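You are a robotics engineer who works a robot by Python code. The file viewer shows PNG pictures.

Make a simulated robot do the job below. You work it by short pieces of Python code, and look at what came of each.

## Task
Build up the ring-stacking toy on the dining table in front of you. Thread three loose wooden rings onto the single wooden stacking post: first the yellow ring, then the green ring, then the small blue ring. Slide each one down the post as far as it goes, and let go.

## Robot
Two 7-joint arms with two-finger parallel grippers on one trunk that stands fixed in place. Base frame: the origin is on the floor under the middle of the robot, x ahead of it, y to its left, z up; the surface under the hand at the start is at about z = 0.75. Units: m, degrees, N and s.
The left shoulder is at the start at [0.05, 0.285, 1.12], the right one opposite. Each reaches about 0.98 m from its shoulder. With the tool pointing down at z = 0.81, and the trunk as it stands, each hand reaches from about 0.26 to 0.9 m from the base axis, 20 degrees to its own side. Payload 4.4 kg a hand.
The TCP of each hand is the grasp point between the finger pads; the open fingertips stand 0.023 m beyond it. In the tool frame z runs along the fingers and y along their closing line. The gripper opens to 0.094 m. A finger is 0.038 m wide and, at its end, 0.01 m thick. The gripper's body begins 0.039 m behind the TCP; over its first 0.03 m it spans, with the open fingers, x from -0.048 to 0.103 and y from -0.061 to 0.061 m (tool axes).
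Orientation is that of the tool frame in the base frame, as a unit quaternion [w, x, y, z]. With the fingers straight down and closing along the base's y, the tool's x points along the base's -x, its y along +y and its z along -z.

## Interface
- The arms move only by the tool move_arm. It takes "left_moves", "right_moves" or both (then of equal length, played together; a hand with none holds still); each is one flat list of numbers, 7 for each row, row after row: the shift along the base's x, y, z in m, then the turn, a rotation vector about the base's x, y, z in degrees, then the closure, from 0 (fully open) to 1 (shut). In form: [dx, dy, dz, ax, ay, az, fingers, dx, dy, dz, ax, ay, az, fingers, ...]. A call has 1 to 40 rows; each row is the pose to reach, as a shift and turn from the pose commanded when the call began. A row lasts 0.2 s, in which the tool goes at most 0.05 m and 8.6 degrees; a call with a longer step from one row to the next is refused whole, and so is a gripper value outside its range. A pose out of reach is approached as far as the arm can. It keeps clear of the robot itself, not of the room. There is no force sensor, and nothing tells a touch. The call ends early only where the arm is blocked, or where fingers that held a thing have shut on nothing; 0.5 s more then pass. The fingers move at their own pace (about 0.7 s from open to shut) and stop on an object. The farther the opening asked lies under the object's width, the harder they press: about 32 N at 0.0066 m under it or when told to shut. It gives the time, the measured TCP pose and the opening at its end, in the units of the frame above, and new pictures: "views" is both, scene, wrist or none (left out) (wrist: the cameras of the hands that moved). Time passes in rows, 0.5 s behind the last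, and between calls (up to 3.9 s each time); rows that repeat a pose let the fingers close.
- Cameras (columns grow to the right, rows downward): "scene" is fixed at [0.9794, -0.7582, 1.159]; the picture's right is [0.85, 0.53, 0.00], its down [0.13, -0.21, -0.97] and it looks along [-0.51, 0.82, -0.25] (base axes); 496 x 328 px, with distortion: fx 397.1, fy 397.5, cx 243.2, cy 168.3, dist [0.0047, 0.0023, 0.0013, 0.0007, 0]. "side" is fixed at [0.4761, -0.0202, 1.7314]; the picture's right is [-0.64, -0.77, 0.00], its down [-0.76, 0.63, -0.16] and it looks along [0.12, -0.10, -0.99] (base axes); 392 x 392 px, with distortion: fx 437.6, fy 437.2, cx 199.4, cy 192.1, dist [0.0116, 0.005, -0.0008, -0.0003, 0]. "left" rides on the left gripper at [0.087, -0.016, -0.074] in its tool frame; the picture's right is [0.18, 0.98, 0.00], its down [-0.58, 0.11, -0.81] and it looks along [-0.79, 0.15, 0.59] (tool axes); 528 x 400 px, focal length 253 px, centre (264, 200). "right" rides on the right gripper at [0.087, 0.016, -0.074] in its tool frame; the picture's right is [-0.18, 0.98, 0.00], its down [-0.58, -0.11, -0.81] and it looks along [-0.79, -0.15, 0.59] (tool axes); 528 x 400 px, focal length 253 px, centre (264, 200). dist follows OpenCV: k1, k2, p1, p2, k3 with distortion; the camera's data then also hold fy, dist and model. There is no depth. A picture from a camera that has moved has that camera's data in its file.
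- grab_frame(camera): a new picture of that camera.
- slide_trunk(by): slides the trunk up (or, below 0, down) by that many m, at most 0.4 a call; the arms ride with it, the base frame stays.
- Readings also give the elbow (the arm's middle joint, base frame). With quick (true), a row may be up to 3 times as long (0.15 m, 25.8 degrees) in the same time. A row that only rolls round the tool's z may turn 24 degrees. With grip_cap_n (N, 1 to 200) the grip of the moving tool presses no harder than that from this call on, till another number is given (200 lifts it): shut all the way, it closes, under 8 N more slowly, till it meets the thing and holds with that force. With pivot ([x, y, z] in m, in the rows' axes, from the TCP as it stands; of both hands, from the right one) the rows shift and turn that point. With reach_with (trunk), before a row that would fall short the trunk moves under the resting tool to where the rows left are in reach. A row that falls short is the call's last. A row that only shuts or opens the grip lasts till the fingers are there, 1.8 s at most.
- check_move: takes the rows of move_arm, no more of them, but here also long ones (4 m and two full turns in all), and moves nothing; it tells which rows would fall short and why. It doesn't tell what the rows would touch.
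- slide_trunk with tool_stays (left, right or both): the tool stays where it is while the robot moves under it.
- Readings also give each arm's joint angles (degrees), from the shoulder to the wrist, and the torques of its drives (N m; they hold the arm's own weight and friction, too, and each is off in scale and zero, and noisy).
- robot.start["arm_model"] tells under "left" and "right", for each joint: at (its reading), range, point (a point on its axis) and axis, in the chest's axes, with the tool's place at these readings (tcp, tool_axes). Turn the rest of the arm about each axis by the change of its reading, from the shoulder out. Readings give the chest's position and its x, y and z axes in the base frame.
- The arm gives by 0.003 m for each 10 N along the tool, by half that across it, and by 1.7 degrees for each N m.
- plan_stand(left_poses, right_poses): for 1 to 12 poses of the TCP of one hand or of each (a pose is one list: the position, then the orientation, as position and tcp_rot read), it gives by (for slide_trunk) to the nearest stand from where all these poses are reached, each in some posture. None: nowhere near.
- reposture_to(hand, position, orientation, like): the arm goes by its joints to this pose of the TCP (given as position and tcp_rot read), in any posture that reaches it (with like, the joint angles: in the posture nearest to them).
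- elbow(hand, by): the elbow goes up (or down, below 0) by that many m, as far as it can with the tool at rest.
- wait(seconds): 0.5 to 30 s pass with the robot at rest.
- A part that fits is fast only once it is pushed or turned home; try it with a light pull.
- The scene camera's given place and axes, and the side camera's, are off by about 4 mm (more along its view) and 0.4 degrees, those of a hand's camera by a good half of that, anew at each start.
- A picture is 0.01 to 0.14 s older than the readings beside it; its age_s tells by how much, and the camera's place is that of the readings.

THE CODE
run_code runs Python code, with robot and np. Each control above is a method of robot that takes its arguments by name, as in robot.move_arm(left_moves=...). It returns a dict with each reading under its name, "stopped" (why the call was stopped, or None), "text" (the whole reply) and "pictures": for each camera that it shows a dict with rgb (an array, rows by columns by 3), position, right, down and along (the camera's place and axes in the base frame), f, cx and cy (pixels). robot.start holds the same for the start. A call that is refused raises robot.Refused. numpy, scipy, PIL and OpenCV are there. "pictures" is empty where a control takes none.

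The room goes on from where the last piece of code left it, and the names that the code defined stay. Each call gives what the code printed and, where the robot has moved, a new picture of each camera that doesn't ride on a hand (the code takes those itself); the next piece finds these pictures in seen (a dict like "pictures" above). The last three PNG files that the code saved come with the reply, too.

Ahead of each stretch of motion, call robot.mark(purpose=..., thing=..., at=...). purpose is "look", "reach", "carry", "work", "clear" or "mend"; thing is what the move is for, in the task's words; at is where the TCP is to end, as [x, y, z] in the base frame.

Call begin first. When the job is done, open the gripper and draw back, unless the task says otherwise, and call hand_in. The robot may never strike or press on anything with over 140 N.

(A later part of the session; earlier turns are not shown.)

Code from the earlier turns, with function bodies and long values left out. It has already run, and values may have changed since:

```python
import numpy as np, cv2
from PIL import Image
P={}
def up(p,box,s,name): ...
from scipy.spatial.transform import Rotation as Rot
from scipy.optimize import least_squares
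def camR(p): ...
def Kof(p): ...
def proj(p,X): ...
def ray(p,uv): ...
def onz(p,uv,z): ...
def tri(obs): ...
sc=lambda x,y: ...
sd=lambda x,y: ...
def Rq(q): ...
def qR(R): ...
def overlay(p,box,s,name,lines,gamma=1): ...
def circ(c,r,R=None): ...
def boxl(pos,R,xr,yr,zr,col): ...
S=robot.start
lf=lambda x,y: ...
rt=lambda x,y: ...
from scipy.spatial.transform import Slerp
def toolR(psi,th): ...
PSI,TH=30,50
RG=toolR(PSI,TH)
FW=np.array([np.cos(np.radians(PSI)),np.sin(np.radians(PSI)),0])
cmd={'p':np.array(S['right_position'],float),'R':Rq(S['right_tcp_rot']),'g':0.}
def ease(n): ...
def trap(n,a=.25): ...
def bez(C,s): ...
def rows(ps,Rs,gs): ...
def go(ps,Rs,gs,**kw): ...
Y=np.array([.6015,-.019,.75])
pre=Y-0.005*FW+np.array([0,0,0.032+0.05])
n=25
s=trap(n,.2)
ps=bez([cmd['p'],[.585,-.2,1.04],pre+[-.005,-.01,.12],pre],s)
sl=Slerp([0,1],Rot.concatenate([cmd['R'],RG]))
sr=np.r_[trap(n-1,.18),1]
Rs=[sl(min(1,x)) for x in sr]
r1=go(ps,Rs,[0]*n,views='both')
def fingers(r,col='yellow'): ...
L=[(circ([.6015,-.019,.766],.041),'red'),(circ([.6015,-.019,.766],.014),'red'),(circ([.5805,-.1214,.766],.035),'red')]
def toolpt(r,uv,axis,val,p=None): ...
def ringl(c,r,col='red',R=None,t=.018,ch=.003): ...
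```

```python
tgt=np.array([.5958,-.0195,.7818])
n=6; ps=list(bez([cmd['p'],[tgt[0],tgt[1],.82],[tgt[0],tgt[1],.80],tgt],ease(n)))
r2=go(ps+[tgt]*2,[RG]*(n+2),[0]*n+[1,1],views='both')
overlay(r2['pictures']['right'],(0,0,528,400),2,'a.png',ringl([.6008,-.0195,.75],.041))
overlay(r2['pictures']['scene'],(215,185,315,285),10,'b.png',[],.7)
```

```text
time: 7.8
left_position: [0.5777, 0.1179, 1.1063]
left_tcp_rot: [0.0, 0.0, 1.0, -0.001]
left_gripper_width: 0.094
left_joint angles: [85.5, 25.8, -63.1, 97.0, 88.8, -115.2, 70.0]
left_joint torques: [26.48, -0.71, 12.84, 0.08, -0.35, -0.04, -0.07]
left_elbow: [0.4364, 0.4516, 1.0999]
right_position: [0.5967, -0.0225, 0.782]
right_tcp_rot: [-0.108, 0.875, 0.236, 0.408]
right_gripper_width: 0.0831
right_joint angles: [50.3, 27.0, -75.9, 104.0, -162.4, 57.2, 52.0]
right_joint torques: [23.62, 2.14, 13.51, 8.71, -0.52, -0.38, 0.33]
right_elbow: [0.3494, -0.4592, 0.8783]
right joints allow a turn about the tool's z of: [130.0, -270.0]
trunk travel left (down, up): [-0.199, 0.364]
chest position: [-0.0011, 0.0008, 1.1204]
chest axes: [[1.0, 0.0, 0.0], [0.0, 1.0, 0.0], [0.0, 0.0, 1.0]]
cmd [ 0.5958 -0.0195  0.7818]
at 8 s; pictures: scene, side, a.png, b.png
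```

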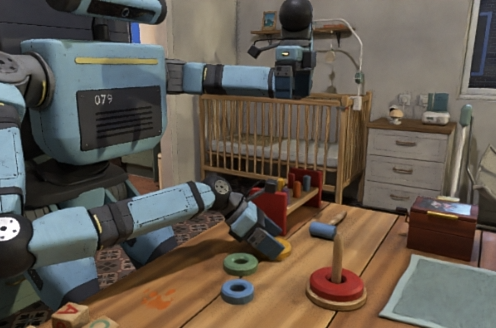

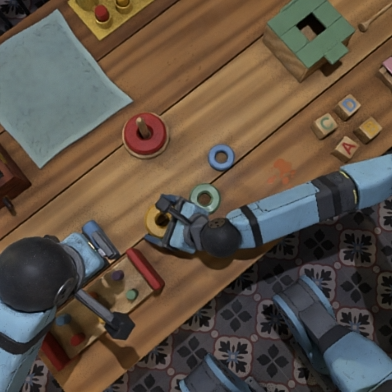

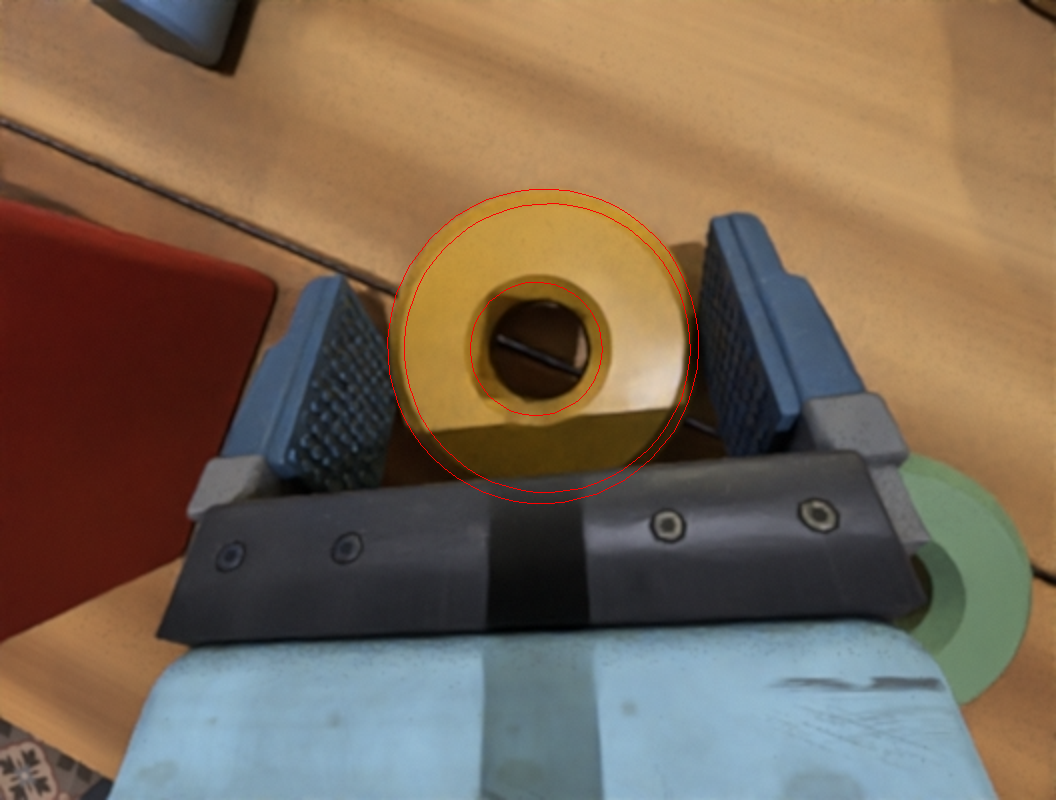

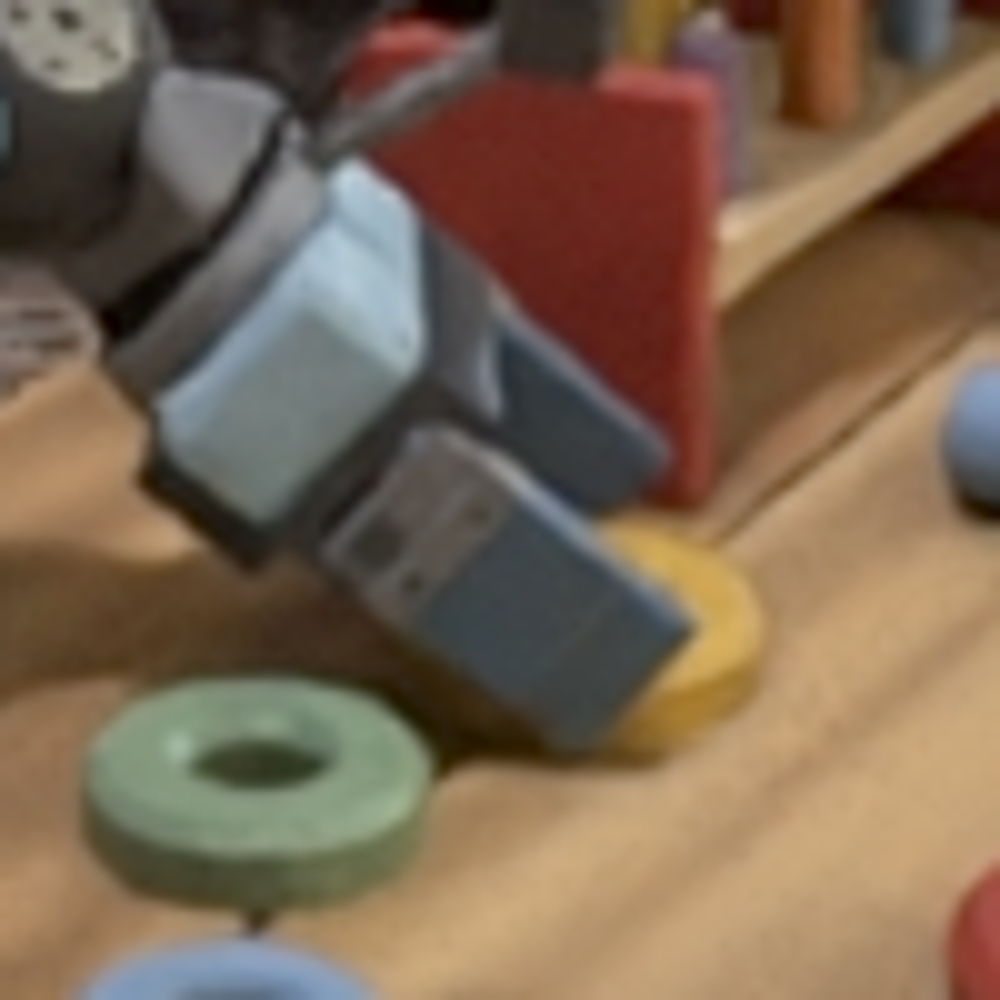

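```python
POST=np.array([.780,-.111])
def carry(end,n):
    s0=cmd['p'].copy(); d=end-s0
    C=[s0,s0+[0,0,.07],s0+[0,0,.14],[s0[0]+.45*d[0],s0[1]+.45*d[1],end[2]+.035],[s0[0]+.93*d[0],s0[1]+.93*d[1],end[2]+.025],end]
    ps=list(bez(C,trap(n,.35)))
    for p in ps:
        if np.linalg.norm(p[:2]-POST)<.09: assert p[2]>.917,p
    return ps
end=np.array([.7757,-.1135,.921])
ps=carry(end,13)
robot.mark(purpose="carry",thing="yellow ring",at=[.7757,-.1135,.815])
r3=go(ps,[RG]*len(ps),[1]*len(ps),views='both')
def postl(c,col='cyan'): return [(circ([c[0],c[1],.872],.004),col),(circ([c[0],c[1],.845],.01),col),(circ([c[0],c[1],.783],.01),col)]
overlay(r3['pictures']['right'],(170,70,370,270),5,'a.png',postl(POST))
overlay(r3['pictures']['scene'],(280,150,390,320),6,'b.png',[],.7)
```

```text
time: 9.4
left_position: [0.5778, 0.1179, 1.1062]
left_tcp_rot: [0.0, 0.0, 1.0, -0.001]
left_gripper_width: 0.094
left_joint angles: [85.5, 25.8, -63.1, 97.0, 88.8, -115.2, 70.0]
left_joint torques: [25.97, -1.93, 13.08, 0.48, -0.18, -0.32, 0.12]
left_elbow: [0.4364, 0.4516, 1.0999]
right_position: [0.6247, -0.0368, 0.8921]
right_tcp_rot: [-0.112, 0.875, 0.236, 0.407]
right_gripper_width: 0.0
right_joint angles: [59.7, 28.7, -71.4, 107.3, -149.3, 63.3, 47.4]
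right_joint torques: [26.18, 1.12, 14.52, 7.5, -0.29, -0.43, 0.39]
right_elbow: [0.3804, -0.4676, 0.9369]
right joints allow a turn about the tool's z of: [160.0, -300.0]
trunk travel left (down, up): [-0.199, 0.364]
chest position: [-0.001, 0.0007, 1.1202]
chest axes: [[1.0, 0.0001, -0.0002], [-0.0001, 1.0, 0.0001], [0.0002, -0.0001, 1.0]]
stopped in row 6 (right hand): the held thing left the tool; the commanded pose is now the measured one
cmd [ 0.7757 -0.1135  0.921 ]
at 9 s; pictures: scene, side, a.png, b.png
```

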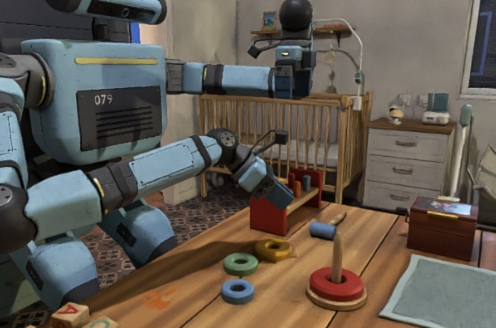

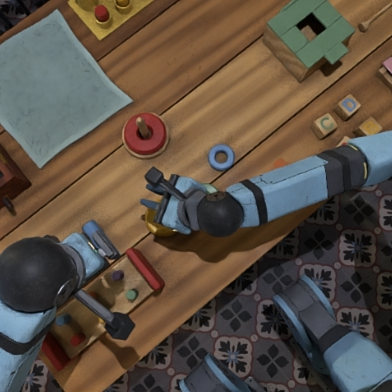

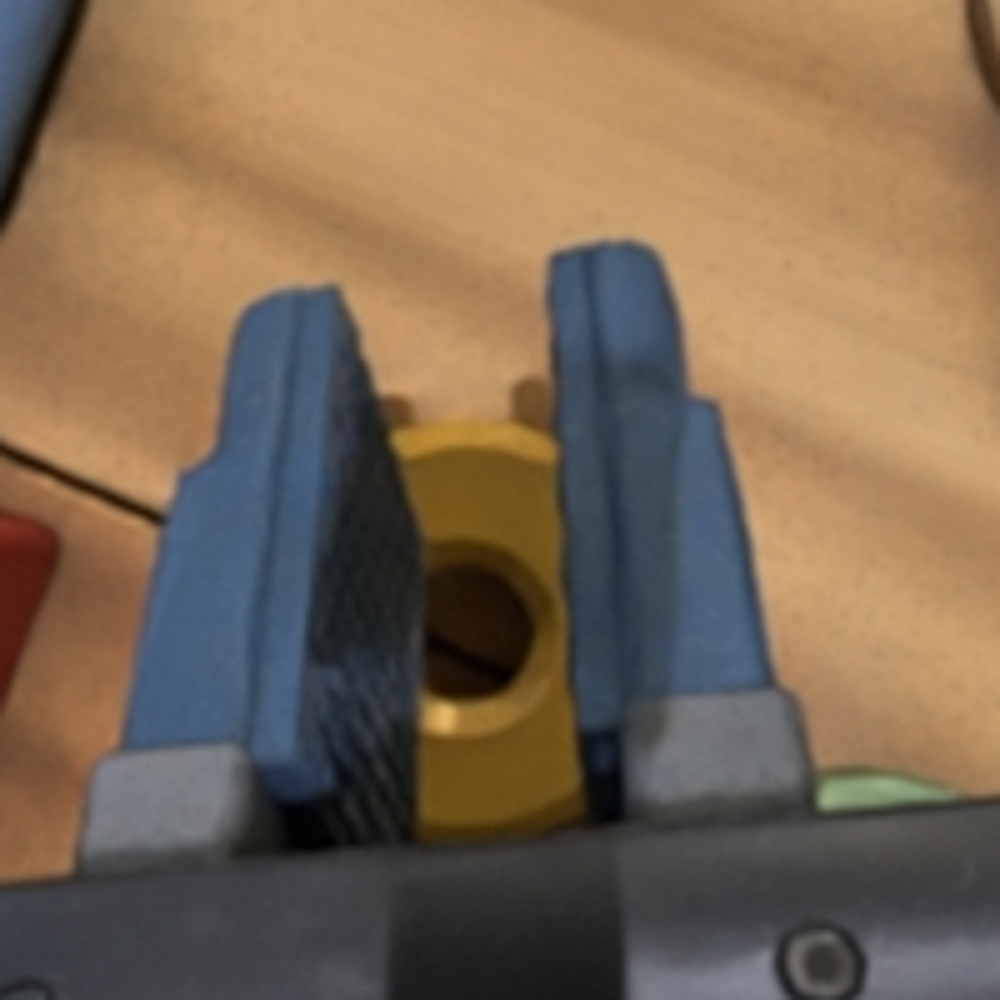

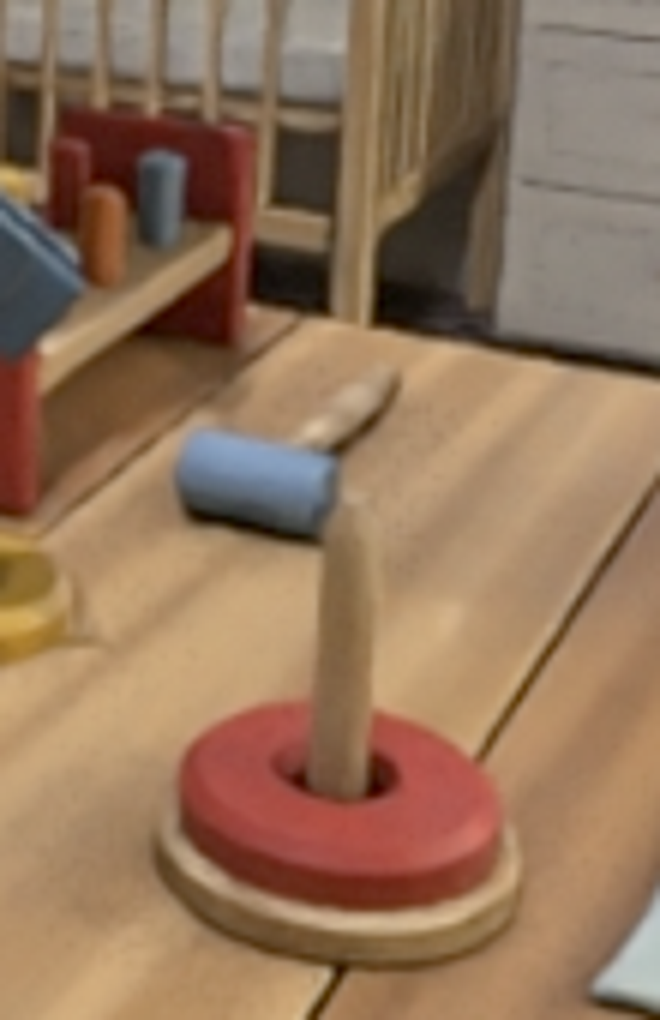

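```python
r4=robot.grab_frame(camera='right'); print(r4.keys()); print(r4['text'])
cmd.update(p=np.array(r3['right_position'],float),R=Rq(r3['right_tcp_rot']),g=1)
for r in (r1,r2,r3,r4): print(r['pictures']['right']['position'],r['pictures']['right']['age_s'])
overlay(r4['pictures']['right'],(0,0,528,400),2,'a.png',[])
overlay(r2['pictures']['right'],(130,80,410,260),5,'b.png',[],.55)
overlay(r2['pictures']['right'],(428,210,528,370),6,'c.png',[],.8)
```

```text
dict_keys(['stopped', 'text', 'taken', 'pictures'])
taken
[ 0.6045 -0.0374  0.945 ] 0.096
[ 0.6038 -0.0361  0.8971] 0.106
[ 0.6335 -0.0519  1.007 ] 0.086
[ 0.6335 -0.0519  1.007 ] 0.086
at 9 s; pictures: a.png, b.png, c.png
```

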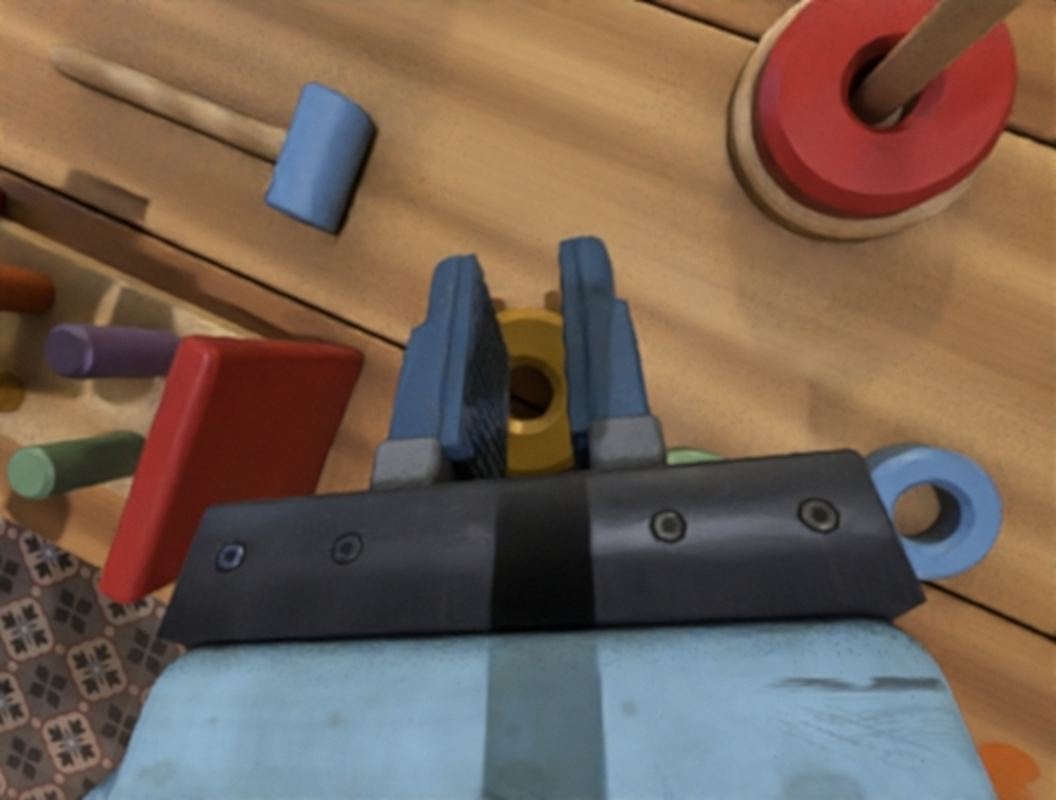

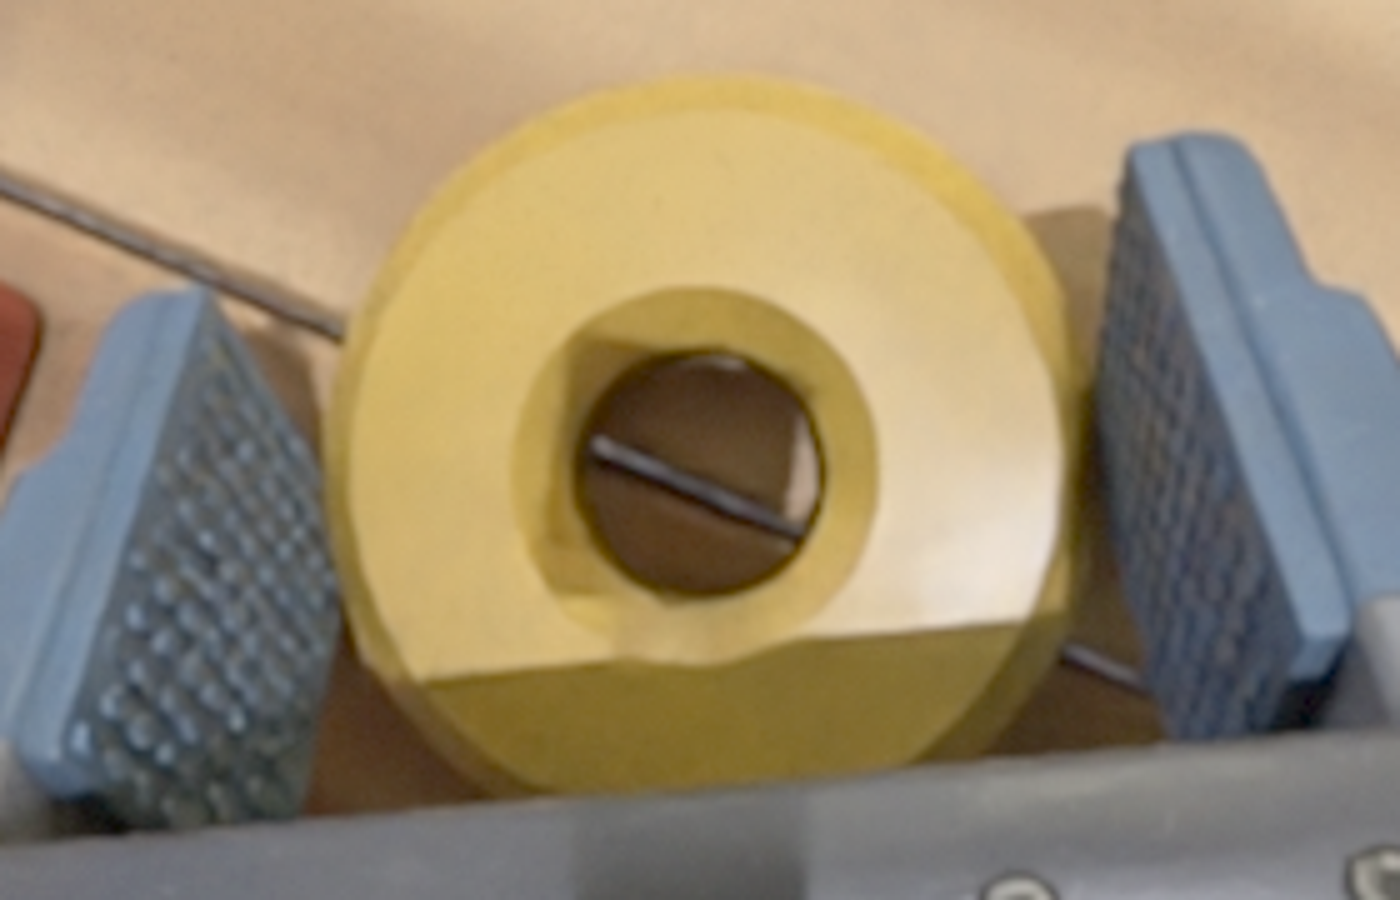

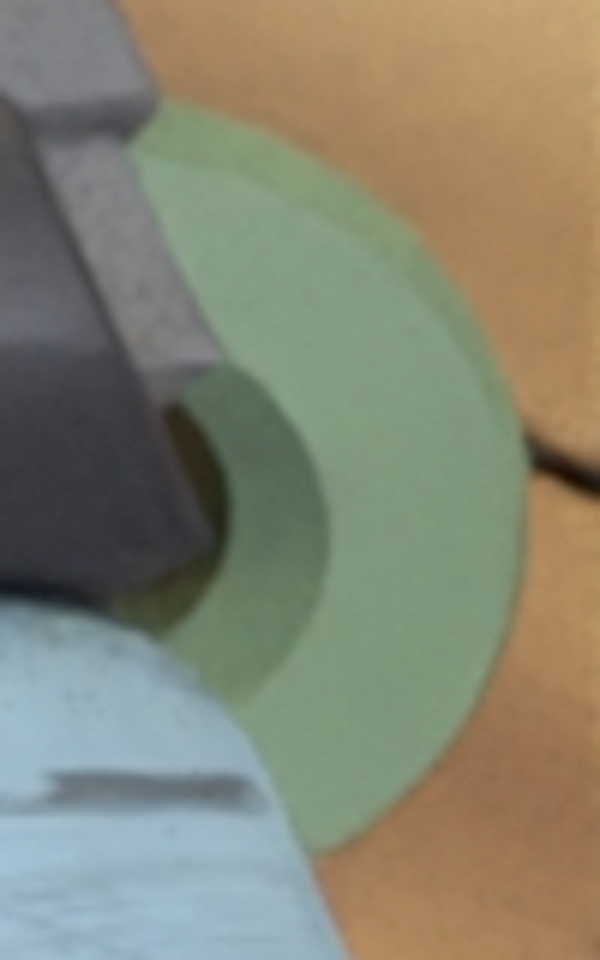

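```python
H={1:r1['pictures']['right'],2:r2['pictures']['right'],3:r3['pictures']['right']}
def ortho(p,z,x0=.50,x1=.86,y0=-.28,y1=.18,res=.0005):
    xs=np.arange(x1,x0,-res);ys=np.arange(y1,y0,-res)
    X,Yy=np.meshgrid(xs,ys,indexing='ij'); W=np.c_[X.ravel(),Yy.ravel(),np.full(X.size,z)]
    Yc=(W-np.array(p['position']))@camR(p).T
    u=(Yc[:,0]/Yc[:,2]*p['f']+p['cx']).reshape(X.shape).astype(np.float32);v=(Yc[:,1]/Yc[:,2]*p['f']+p['cy']).reshape(X.shape).astype(np.float32)
    return cv2.remap(np.asarray(p['rgb']).astype(np.uint8),u,v,cv2.INTER_CUBIC)
# seam line points
def seam(p,a,b,n=30,w=5):
    g=cv2.GaussianBlur(np.asarray(p['rgb']).astype(np.float32)[:,:,0],(0,0),.8);out=[]
    for t in np.linspace(0,1,n):
        u=int(round(a[0]+t*(b[0]-a[0])));v=int(round(a[1]+t*(b[1]-a[1])))
        c=g[v-w:v+w+1,u]; d=np.clip(min(c[0],c[-1])-c,0,None)
        if d.sum()>20: out.append((u,v-w+(d*np.arange(2*w+1)).sum()/d.sum()))
    return np.array(out)
SE={'1a':(H[1],seam(H[1],(30,72),(140,120))),'1b':(H[1],seam(H[1],(175,135),(215,153))),'2a':(H[2],seam(H[2],(5,62),(165,132),w=7)),'3a':(H[3],seam(H[3],(150,150),(198,171))),'3b':(H[3],seam(H[3],(470,294),(525,318))),'3far':(H[3],seam(H[3],(340,7),(372,18)))}
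for k,(p,uv) in SE.items():
    for z in (.74,.75):
        X=np.array([onz(p,u,z) for u in uv]); print(k,z,len(X),X.mean(0),np.polyfit(X[:,1],X[:,0],1))
overlay(H[3],(350,0,528,130),7,'a.png',[],.8)
overlay(H[1],(400,0,528,90),7,'b.png',[],.8)
a=overlay(H[3],(420,210,520,310),7,'c.png',[],.8); b=overlay(H[3],(215,145,315,245),7,'c.png',[],.6)
Image.fromarray(np.hstack([a,b])).save('c.png')
```

```text
1a 0.74 30 [0.5993 0.1638 0.74  ] [0.0059 0.5983]
1a 0.75 30 [0.5995 0.154  0.75  ] [0.0059 0.5986]
1b 0.74 30 [0.5993 0.0541 0.74  ] [-0.0046  0.5996]
1b 0.75 30 [0.5996 0.0497 0.75  ] [-0.0046  0.5998]
2a 0.74 30 [0.5989 0.1197 0.74  ] [0.0005 0.5989]
2a 0.75 30 [0.5993 0.1098 0.75  ] [0.0005 0.5992]
3a 0.74 30 [0.5981 0.0858 0.74  ] [-0.0058  0.5986]
3a 0.75 30 [0.5995 0.0806 0.75  ] [-0.0058  0.5999]
3b 0.74 30 [ 0.5978 -0.2743  0.74  ] [-0.0001  0.5977]
3b 0.75 30 [ 0.5991 -0.266   0.75  ] [-0.0001  0.5991]
3far 0.74 30 [ 0.804  -0.0338  0.74  ] [0.005  0.8042]
3far 0.75 30 [ 0.7977 -0.0345  0.75  ] [0.005  0.7978]
at 9 s; pictures: a.png, b.png, c.png
```

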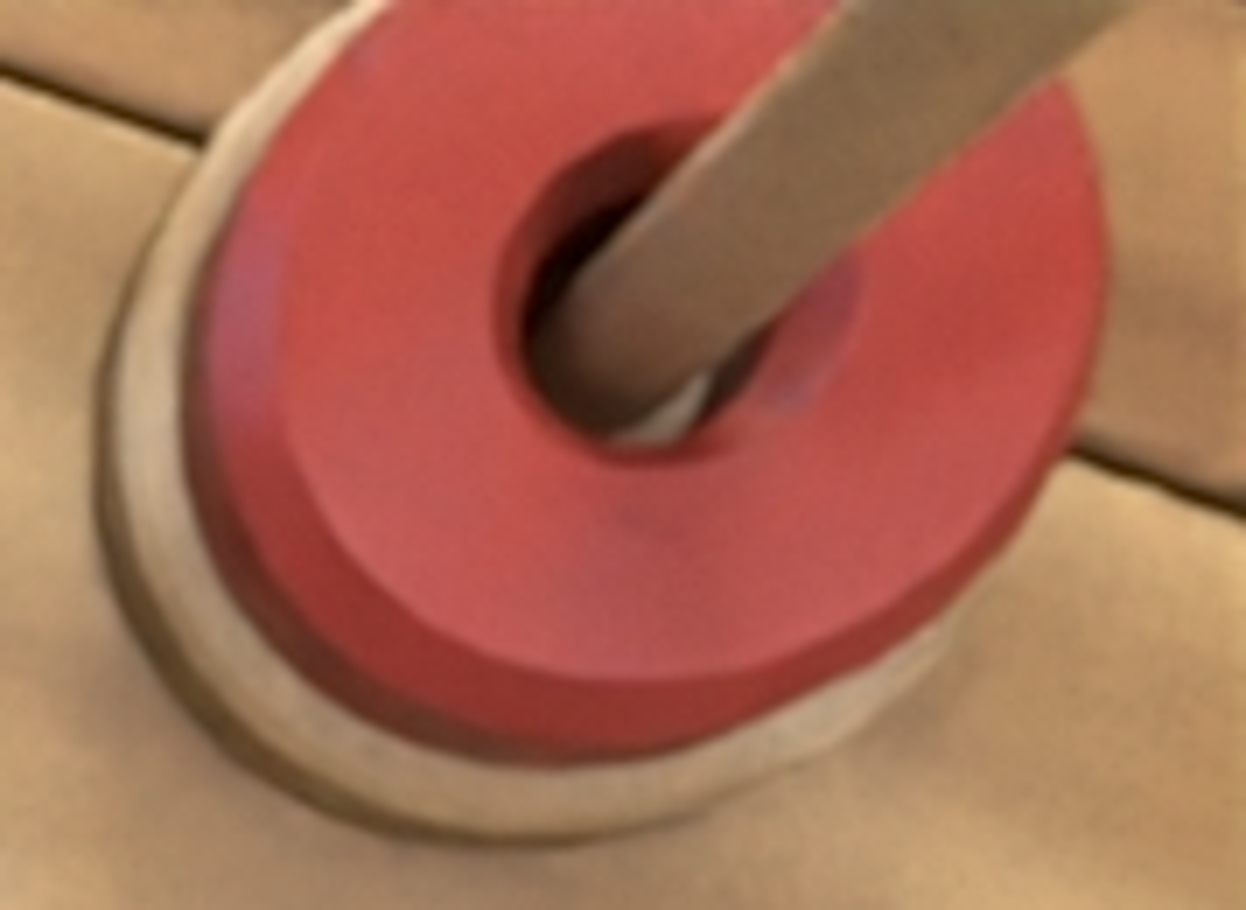

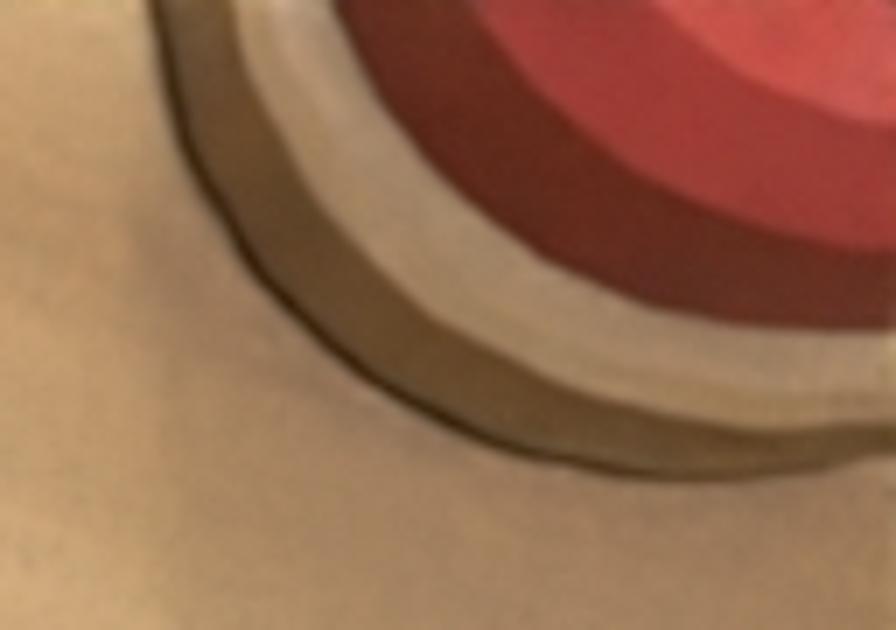

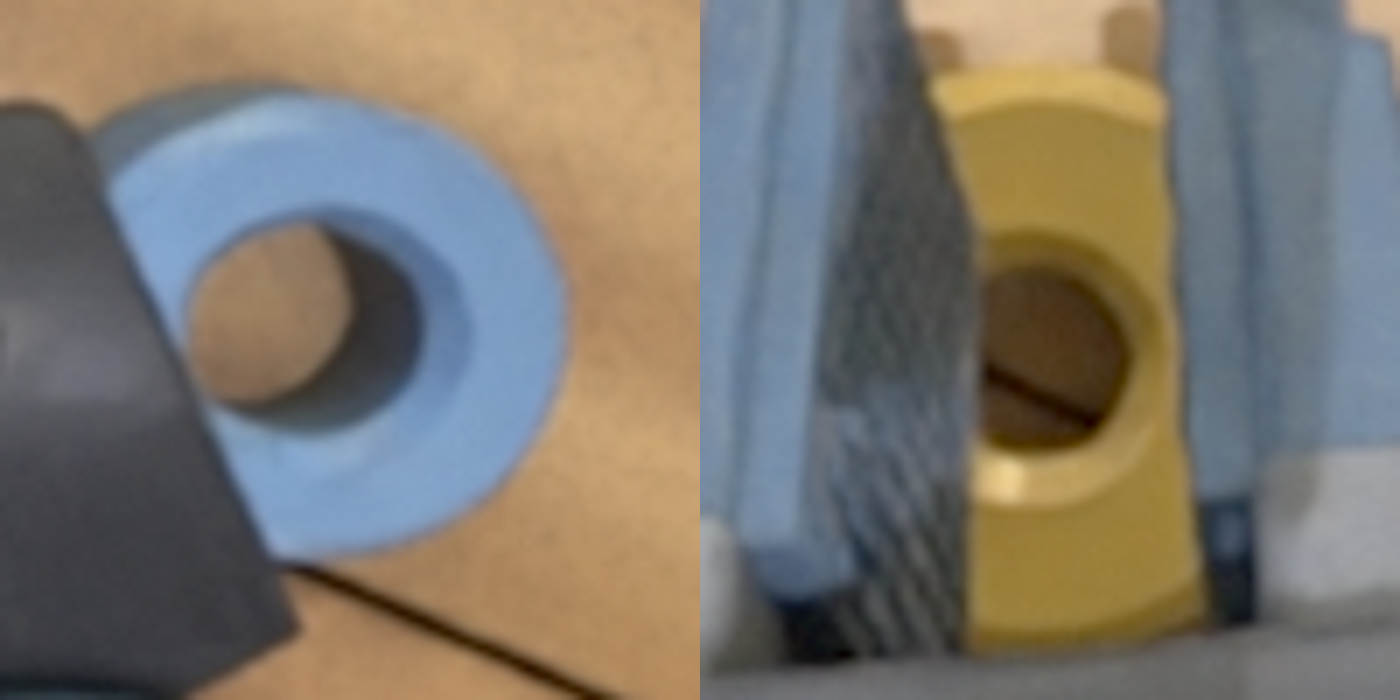

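```python
from scipy.ndimage import map_coordinates
def cr(x0,y0,s,pts): return np.array([[x0+x/s-.5,y0+y/s-.5] for x,y in pts])
def refine(p,uv,w=1.2):
    im=np.asarray(p['rgb']).astype(float); T=np.gradient(uv,axis=0); N=np.c_[T[:,1],-T[:,0]]; N/=np.linalg.norm(N,axis=1)[:,None]
    ts=np.linspace(-w,w,25); out=[]
    for u,nn in zip(uv,N):
        g=np.zeros((25,3))
        for k in (-1.5,-.75,0,.75,1.5):
            q=u+ts[:,None]*nn+k*np.array([-nn[1],nn[0]])
            for c in range(3):
                g[:,c]+=map_coordinates(im[:,:,c],(q+.5*nn)[:,::-1].T,order=1,mode='nearest')-map_coordinates(im[:,:,c],(q-.5*nn)[:,::-1].T,order=1,mode='nearest')
        out.append(u+ts[np.argmax((g**2).sum(1))]*nn)
    return np.array(out)
C={}
C['basebot']=[(H[1],cr(400,0,7,[(152,20),(165,90),(185,160),(250,272),(330,355),(420,417),(520,457),(600,473),(700,481),(830,466)])),(H[3],cr(350,0,7,[(98,380),(92,480),(105,560),(150,665),(230,750),(330,810),(420,840),(560,847),(690,822)]))]
C['redbandbot']=[(H[1],cr(400,0,7,[(340,20),(385,105),(450,185),(540,258),(650,307),(750,326),(850,330)])),(H[3],cr(350,0,7,[(182,400),(195,500),(250,610),(330,695),(430,750),(560,770)]))]
C['redbandtop']=[(H[1],cr(400,0,7,[(475,10),(530,80),(620,160),(720,213),(820,243),(880,250)])),(H[3],cr(350,0,7,[(205,380),(225,490),(280,595),(370,680),(480,735)]))]
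C['redtop']=[(H[1],cr(400,0,7,[(670,12),(740,65),(820,108),(880,124)])),(H[3],cr(350,0,7,[(283,350),(295,450),(340,540),(430,625),(530,668),(640,682),(780,660),(900,595),(1000,500)]))]
C['yholetop']=[(H[1],cr(130,90,4,[(520,252),(575,239),(630,254),(665,292),(676,340),(660,405),(600,452),(560,457),(520,447)])),(H[2],cr(130,80,5,[(513,470),(540,380),(610,310),(700,286),(790,310),(855,380),(879,470),(855,565),(700,664),(540,575)]))]
C['yout']=[(H[1],cr(130,90,4,[(350,340),(385,220),(470,138),(580,112),(700,147),(770,225),(804,340),(740,505),(660,558),(570,576),(470,550),(400,490)])),(H[2],cr(130,80,5,[(324,430),(365,290),(440,185),(560,103),(720,73),(870,105),(1000,200),(1062,300),(1040,680),(470,790),(400,715)]))]
def fitc(obs,x0):
    def f(x): return np.concatenate([[np.linalg.norm(onz(p,u,x[2])[:2]-x[:2])-x[3] for u in uv] for p,uv in obs])
    s=least_squares(f,x0,loss='soft_l1',f_scale=.0003); return s.x,np.std(s.fun)
for k,obs in C.items():
    obs=[(p,refine(p,uv)) for p,uv in obs]; C[k]=obs
    print(k,fitc(obs,[.6,-.02,.76,.03] if k[0]=='y' else [.78,-.11,.76,.05]))
# bench's foot corner and hammer
print(tri([(H[1],(346/2-.5,300/2-.5)),(H[2],(277/2-.5,283/2-.5)),(H[3],(364/2-.5,352/2-.5))]))
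yo=refine(H[3],cr(215-100,145,7,[(950,75),(1000,67),(1060,67),(1130,78)])); yh=refine(H[3],cr(215-100,145,7,[(990,235),(1040,231),(1110,255),(1160,320),(1140,455),(1080,498),(1020,507)]))
for z in (.762,.768):
    X=np.array([onz(H[3],u,z) for u in yh]); print(z,least_squares(lambda x:np.linalg.norm(X[:,:2]-x[:2],axis=1)-x[2],[.6,-.02,.02]).x)
```

```text
basebot (array([ 0.7811, -0.1118,  0.7487,  0.057 ]), np.float64(0.00028082219332916785))
redbandbot (array([ 0.7822, -0.1125,  0.7615,  0.0507]), np.float64(0.00024486390086435425))
redbandtop (array([ 0.7804, -0.1123,  0.7748,  0.0496]), np.float64(9.676672602525871e-05))
redtop (array([ 0.7794, -0.1114,  0.7796,  0.0427]), np.float64(0.0001508682850246781))
yholetop (array([ 0.6008, -0.0209,  0.7776,  0.0178]), np.float64(0.00047644537008852253))
yout (array([ 0.6003, -0.0196,  0.7655,  0.0409]), np.float64(0.0004652190341338617))
(array([0.5874, 0.0698, 0.7433]), [array([-0.8,  0. ]), array([ 0.7, -0.6]), array([0.2, 0.3])])
0.762 [ 0.6041 -0.0233  0.0195]
0.768 [ 0.6049 -0.024   0.0191]
at 9 s; pictures: none, as the robot has not moved
```

```python
for r in (r1,r2,r3):
    p=r['pictures']['right'];R=Rq(r['right_tcp_rot']); print(R.inv().apply(p['position']-np.array(r['right_position'])),R.inv().apply(p['along']))
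# nominal camera in tool frame
Rc=np.array([[-0.184,0.9829,0],[-.5805,-.1087,-.8069],[-.7931,-.1485,.5906]]); pc=np.array([.087,.016,-.074])
def tp(uv,axis,val):
    v=Rc.T@np.array([(uv[0]-264)/252.6,(uv[1]-200)/252.6,1]); return pc+v*(val-pc[axis])/v[axis]
for uv in cr(130,80,5,[(358,532),(1097,410)]): print('low',tp(uv,0,-.018))
for uv in cr(130,80,5,[(207,287),(1128,147)]): print('up',tp(uv,0,.018))
for uv in cr(130,90,4,[(247,395),(916,303)]): print('low open',tp(uv,0,-.018))
for uv in cr(130,90,4,[(123,197),(955,68)]): print('up open',tp(uv,0,.018))
def camtcp(r):
    p=r['pictures']['right']; Rt=camR(p).T@Rc; return p['position']-Rt@pc
def fk(r):
    m=S['arm_model']['right']; q=np.array(r['right_joint angles'])-m['at']; X=np.array(m['tcp'])
    for i in range(6,-1,-1):
        a=np.array(m['axis'][i]);o=np.array(m['point'][i]); X=o+Rot.from_rotvec(a*np.radians(q[i])).apply(X-o)
    return X+np.array(r['chest position'])
for r in (r1,r2,r3): print(r['right_position'],camtcp(r),fk(r))
# grain alignment
def bp(a):
    g=np.log(a.astype(np.float32).mean(2)+5); return cv2.GaussianBlur(g,(0,0),2.5)-cv2.GaussianBlur(g,(0,0),14)
for i,j in ((1,2),(1,3),(2,3)):
    o=[]
    for z in np.arange(.738,.757,.002):
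        A,B=[bp(ortho(H[k],z,.64,.75 if 2 not in (i,j) else .715,-.05,.04))[20:-20,20:-20] for k in (i,j)]
        o.append(np.corrcoef(A.ravel(),B.ravel())[0,1])
    print(i,j,np.array(o))
Image.fromarray(np.vstack([ortho(H[k],.747,.56,.76,-.17,.17,.0004) for k in (1,2,3)])).save('a.png')
overlay(r2['pictures']['scene'],(235,215,305,275),16,'b.png',fingers(r2)+ringl([.6,-.02,.747],.0425,t=.0195,ch=.0045),.6)
```

```text
[ 0.0864  0.0172 -0.0729] [-0.7921 -0.1466  0.5926]
[ 0.0876  0.0157 -0.0746] [-0.7913 -0.149   0.5929]
[ 0.088  0.017 -0.074] [-0.7922 -0.1476  0.5922]
low [-0.018  -0.0409  0.0194]
low [-0.018   0.0432  0.0238]
up [ 0.018  -0.0415  0.0202]
up [0.018  0.042  0.0196]
low open [-0.018  -0.0468  0.0185]
low open [-0.018   0.0474  0.0202]
up open [ 0.018  -0.0469  0.0201]
up open [0.018  0.0474 0.0198]
[0.5962, -0.023, 0.8319] [ 0.5975 -0.0239  0.8307] [ 0.5961 -0.0215  0.8319]
[0.5967, -0.0225, 0.782] [ 0.5968 -0.0221  0.7829] [ 0.5953 -0.0207  0.7825]
[0.6247, -0.0368, 0.8921] [ 0.626  -0.0374  0.8928] [ 0.6243 -0.0363  0.8929]
1 2 [0.1327 0.1277 0.1245 0.1213 0.1147 0.1043 0.0939 0.0889 0.0906 0.0959]
1 3 [0.0218 0.0306 0.0386 0.0456 0.0514 0.0554 0.0581 0.0601 0.0615 0.0619]
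2 3 [0.0566 0.0623 0.0682 0.0739 0.0787 0.0825 0.0852 0.0874 0.0892 0.0904]
at 9 s; pictures: a.png, b.png
```

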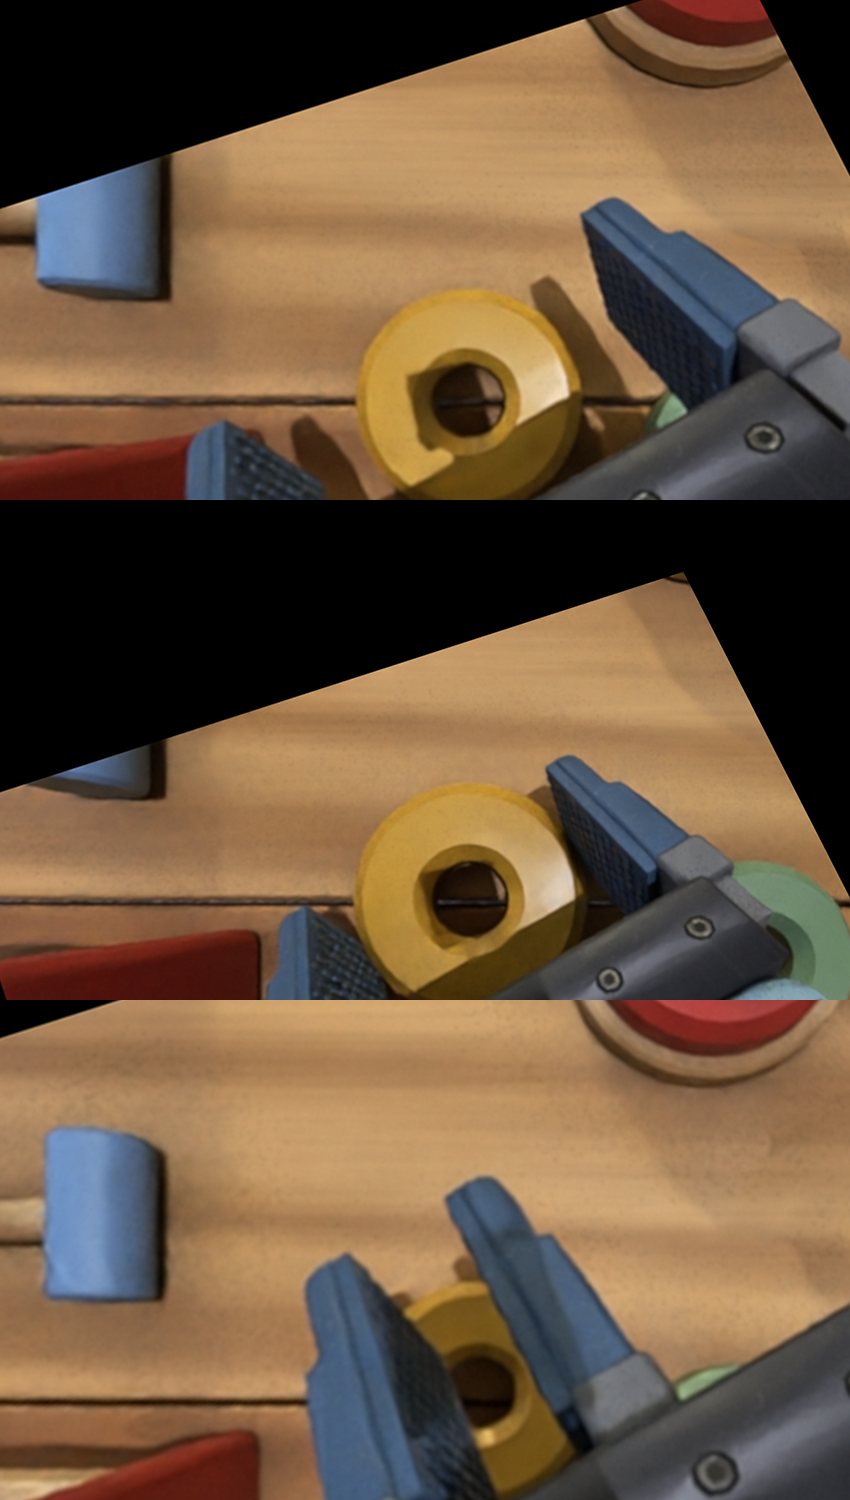

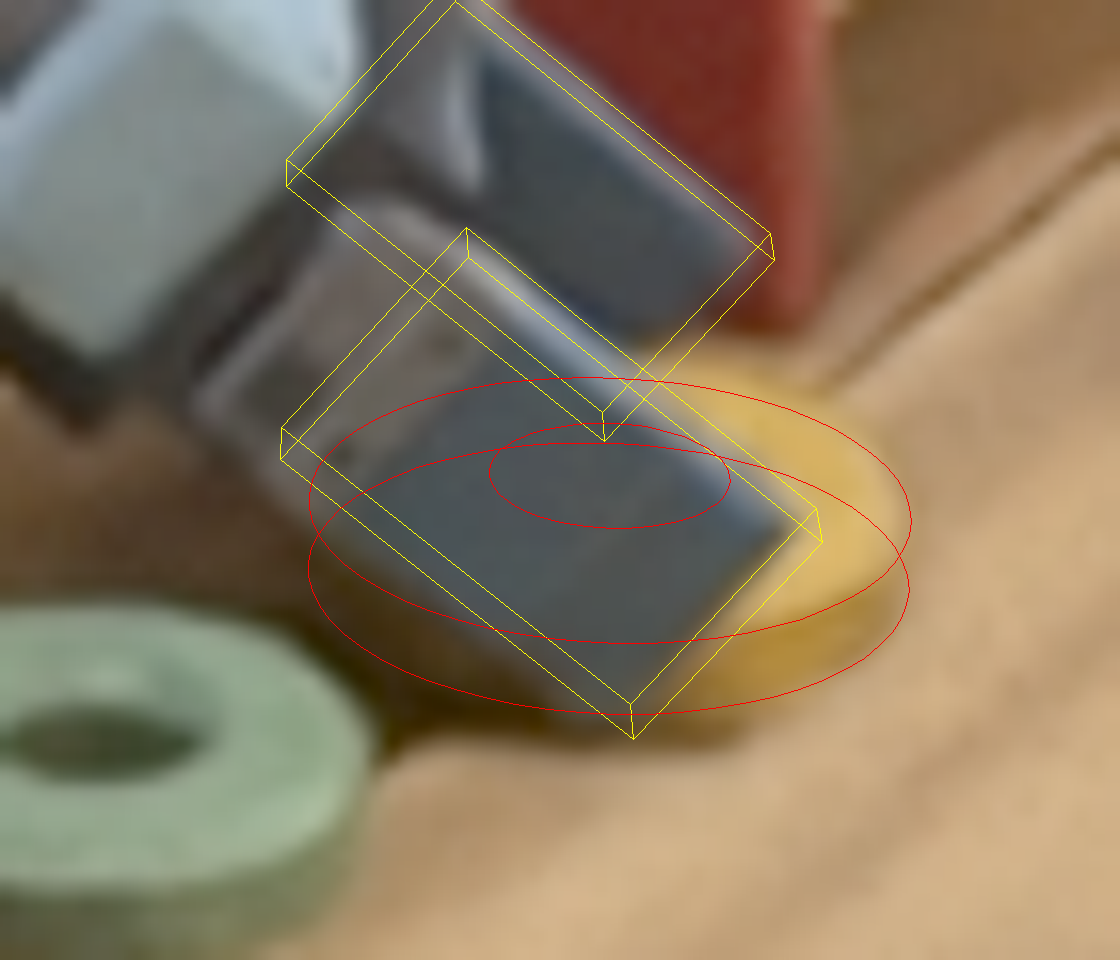

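```python
def best(r): return (np.array(r['right_position'])+camtcp(r)+fk(r))/3
def go(ps,Rs,gs,**kw):
    r=robot.move_arm(right_moves=rows(ps,Rs,gs),views='both',**kw)
    if r['stopped']: cmd.update(p=best(r),R=Rq(r['right_tcp_rot']))
    else: cmd.update(p=np.array(ps[-1],float),R=Rs[-1],g=gs[-1])
    print('\n'.join(l for l in r['text'].split('\n') if not l.startswith(('left','chest axes','trunk')))); print('cmd',cmd['p'],'best',best(r),camtcp(r),fk(r))
    return r
cmd['p']=best(r3)
tgt=np.array([.6011,-.0240,.7765])
robot.mark(purpose="mend",thing="yellow ring",at=list(map(float,tgt)))
n=11; s=ease(n); ps=list(bez([cmd['p'],[tgt[0],tgt[1],.87],[tgt[0],tgt[1],.85],[tgt[0],tgt[1],.82],tgt],s))
sl=Slerp([0,1],Rot.concatenate([cmd['R'],RG]))
r5=go(ps,[sl(x) for x in s],[0]*n)
overlay(r5['pictures']['right'],(130,80,410,260),5,'a.png',[],.55)
overlay(r5['pictures']['scene'],(235,215,305,275),16,'b.png',[],.6)
```

```text
time: 12.0
right_position: [0.6009, -0.0254, 0.7782]
right_tcp_rot: [-0.109, 0.875, 0.233, 0.41]
right_gripper_width: 0.0938
right_joint angles: [49.9, 27.2, -75.4, 103.2, -162.5, 56.3, 51.7]
right_joint torques: [19.94, 2.07, 9.33, 5.9, 0.74, 0.06, 0.19]
right_elbow: [0.3433, -0.4592, 0.8794]
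right joints allow a turn about the tool's z of: [130.0, -270.0]
chest position: [-0.0016, 0.0007, 1.1206]
cmd [ 0.6011 -0.024   0.7765] best [ 0.6009 -0.0258  0.7789] [ 0.6013 -0.0269  0.7793] [ 0.6005 -0.0251  0.7793]
at 12 s; pictures: scene, side, a.png, b.png
```

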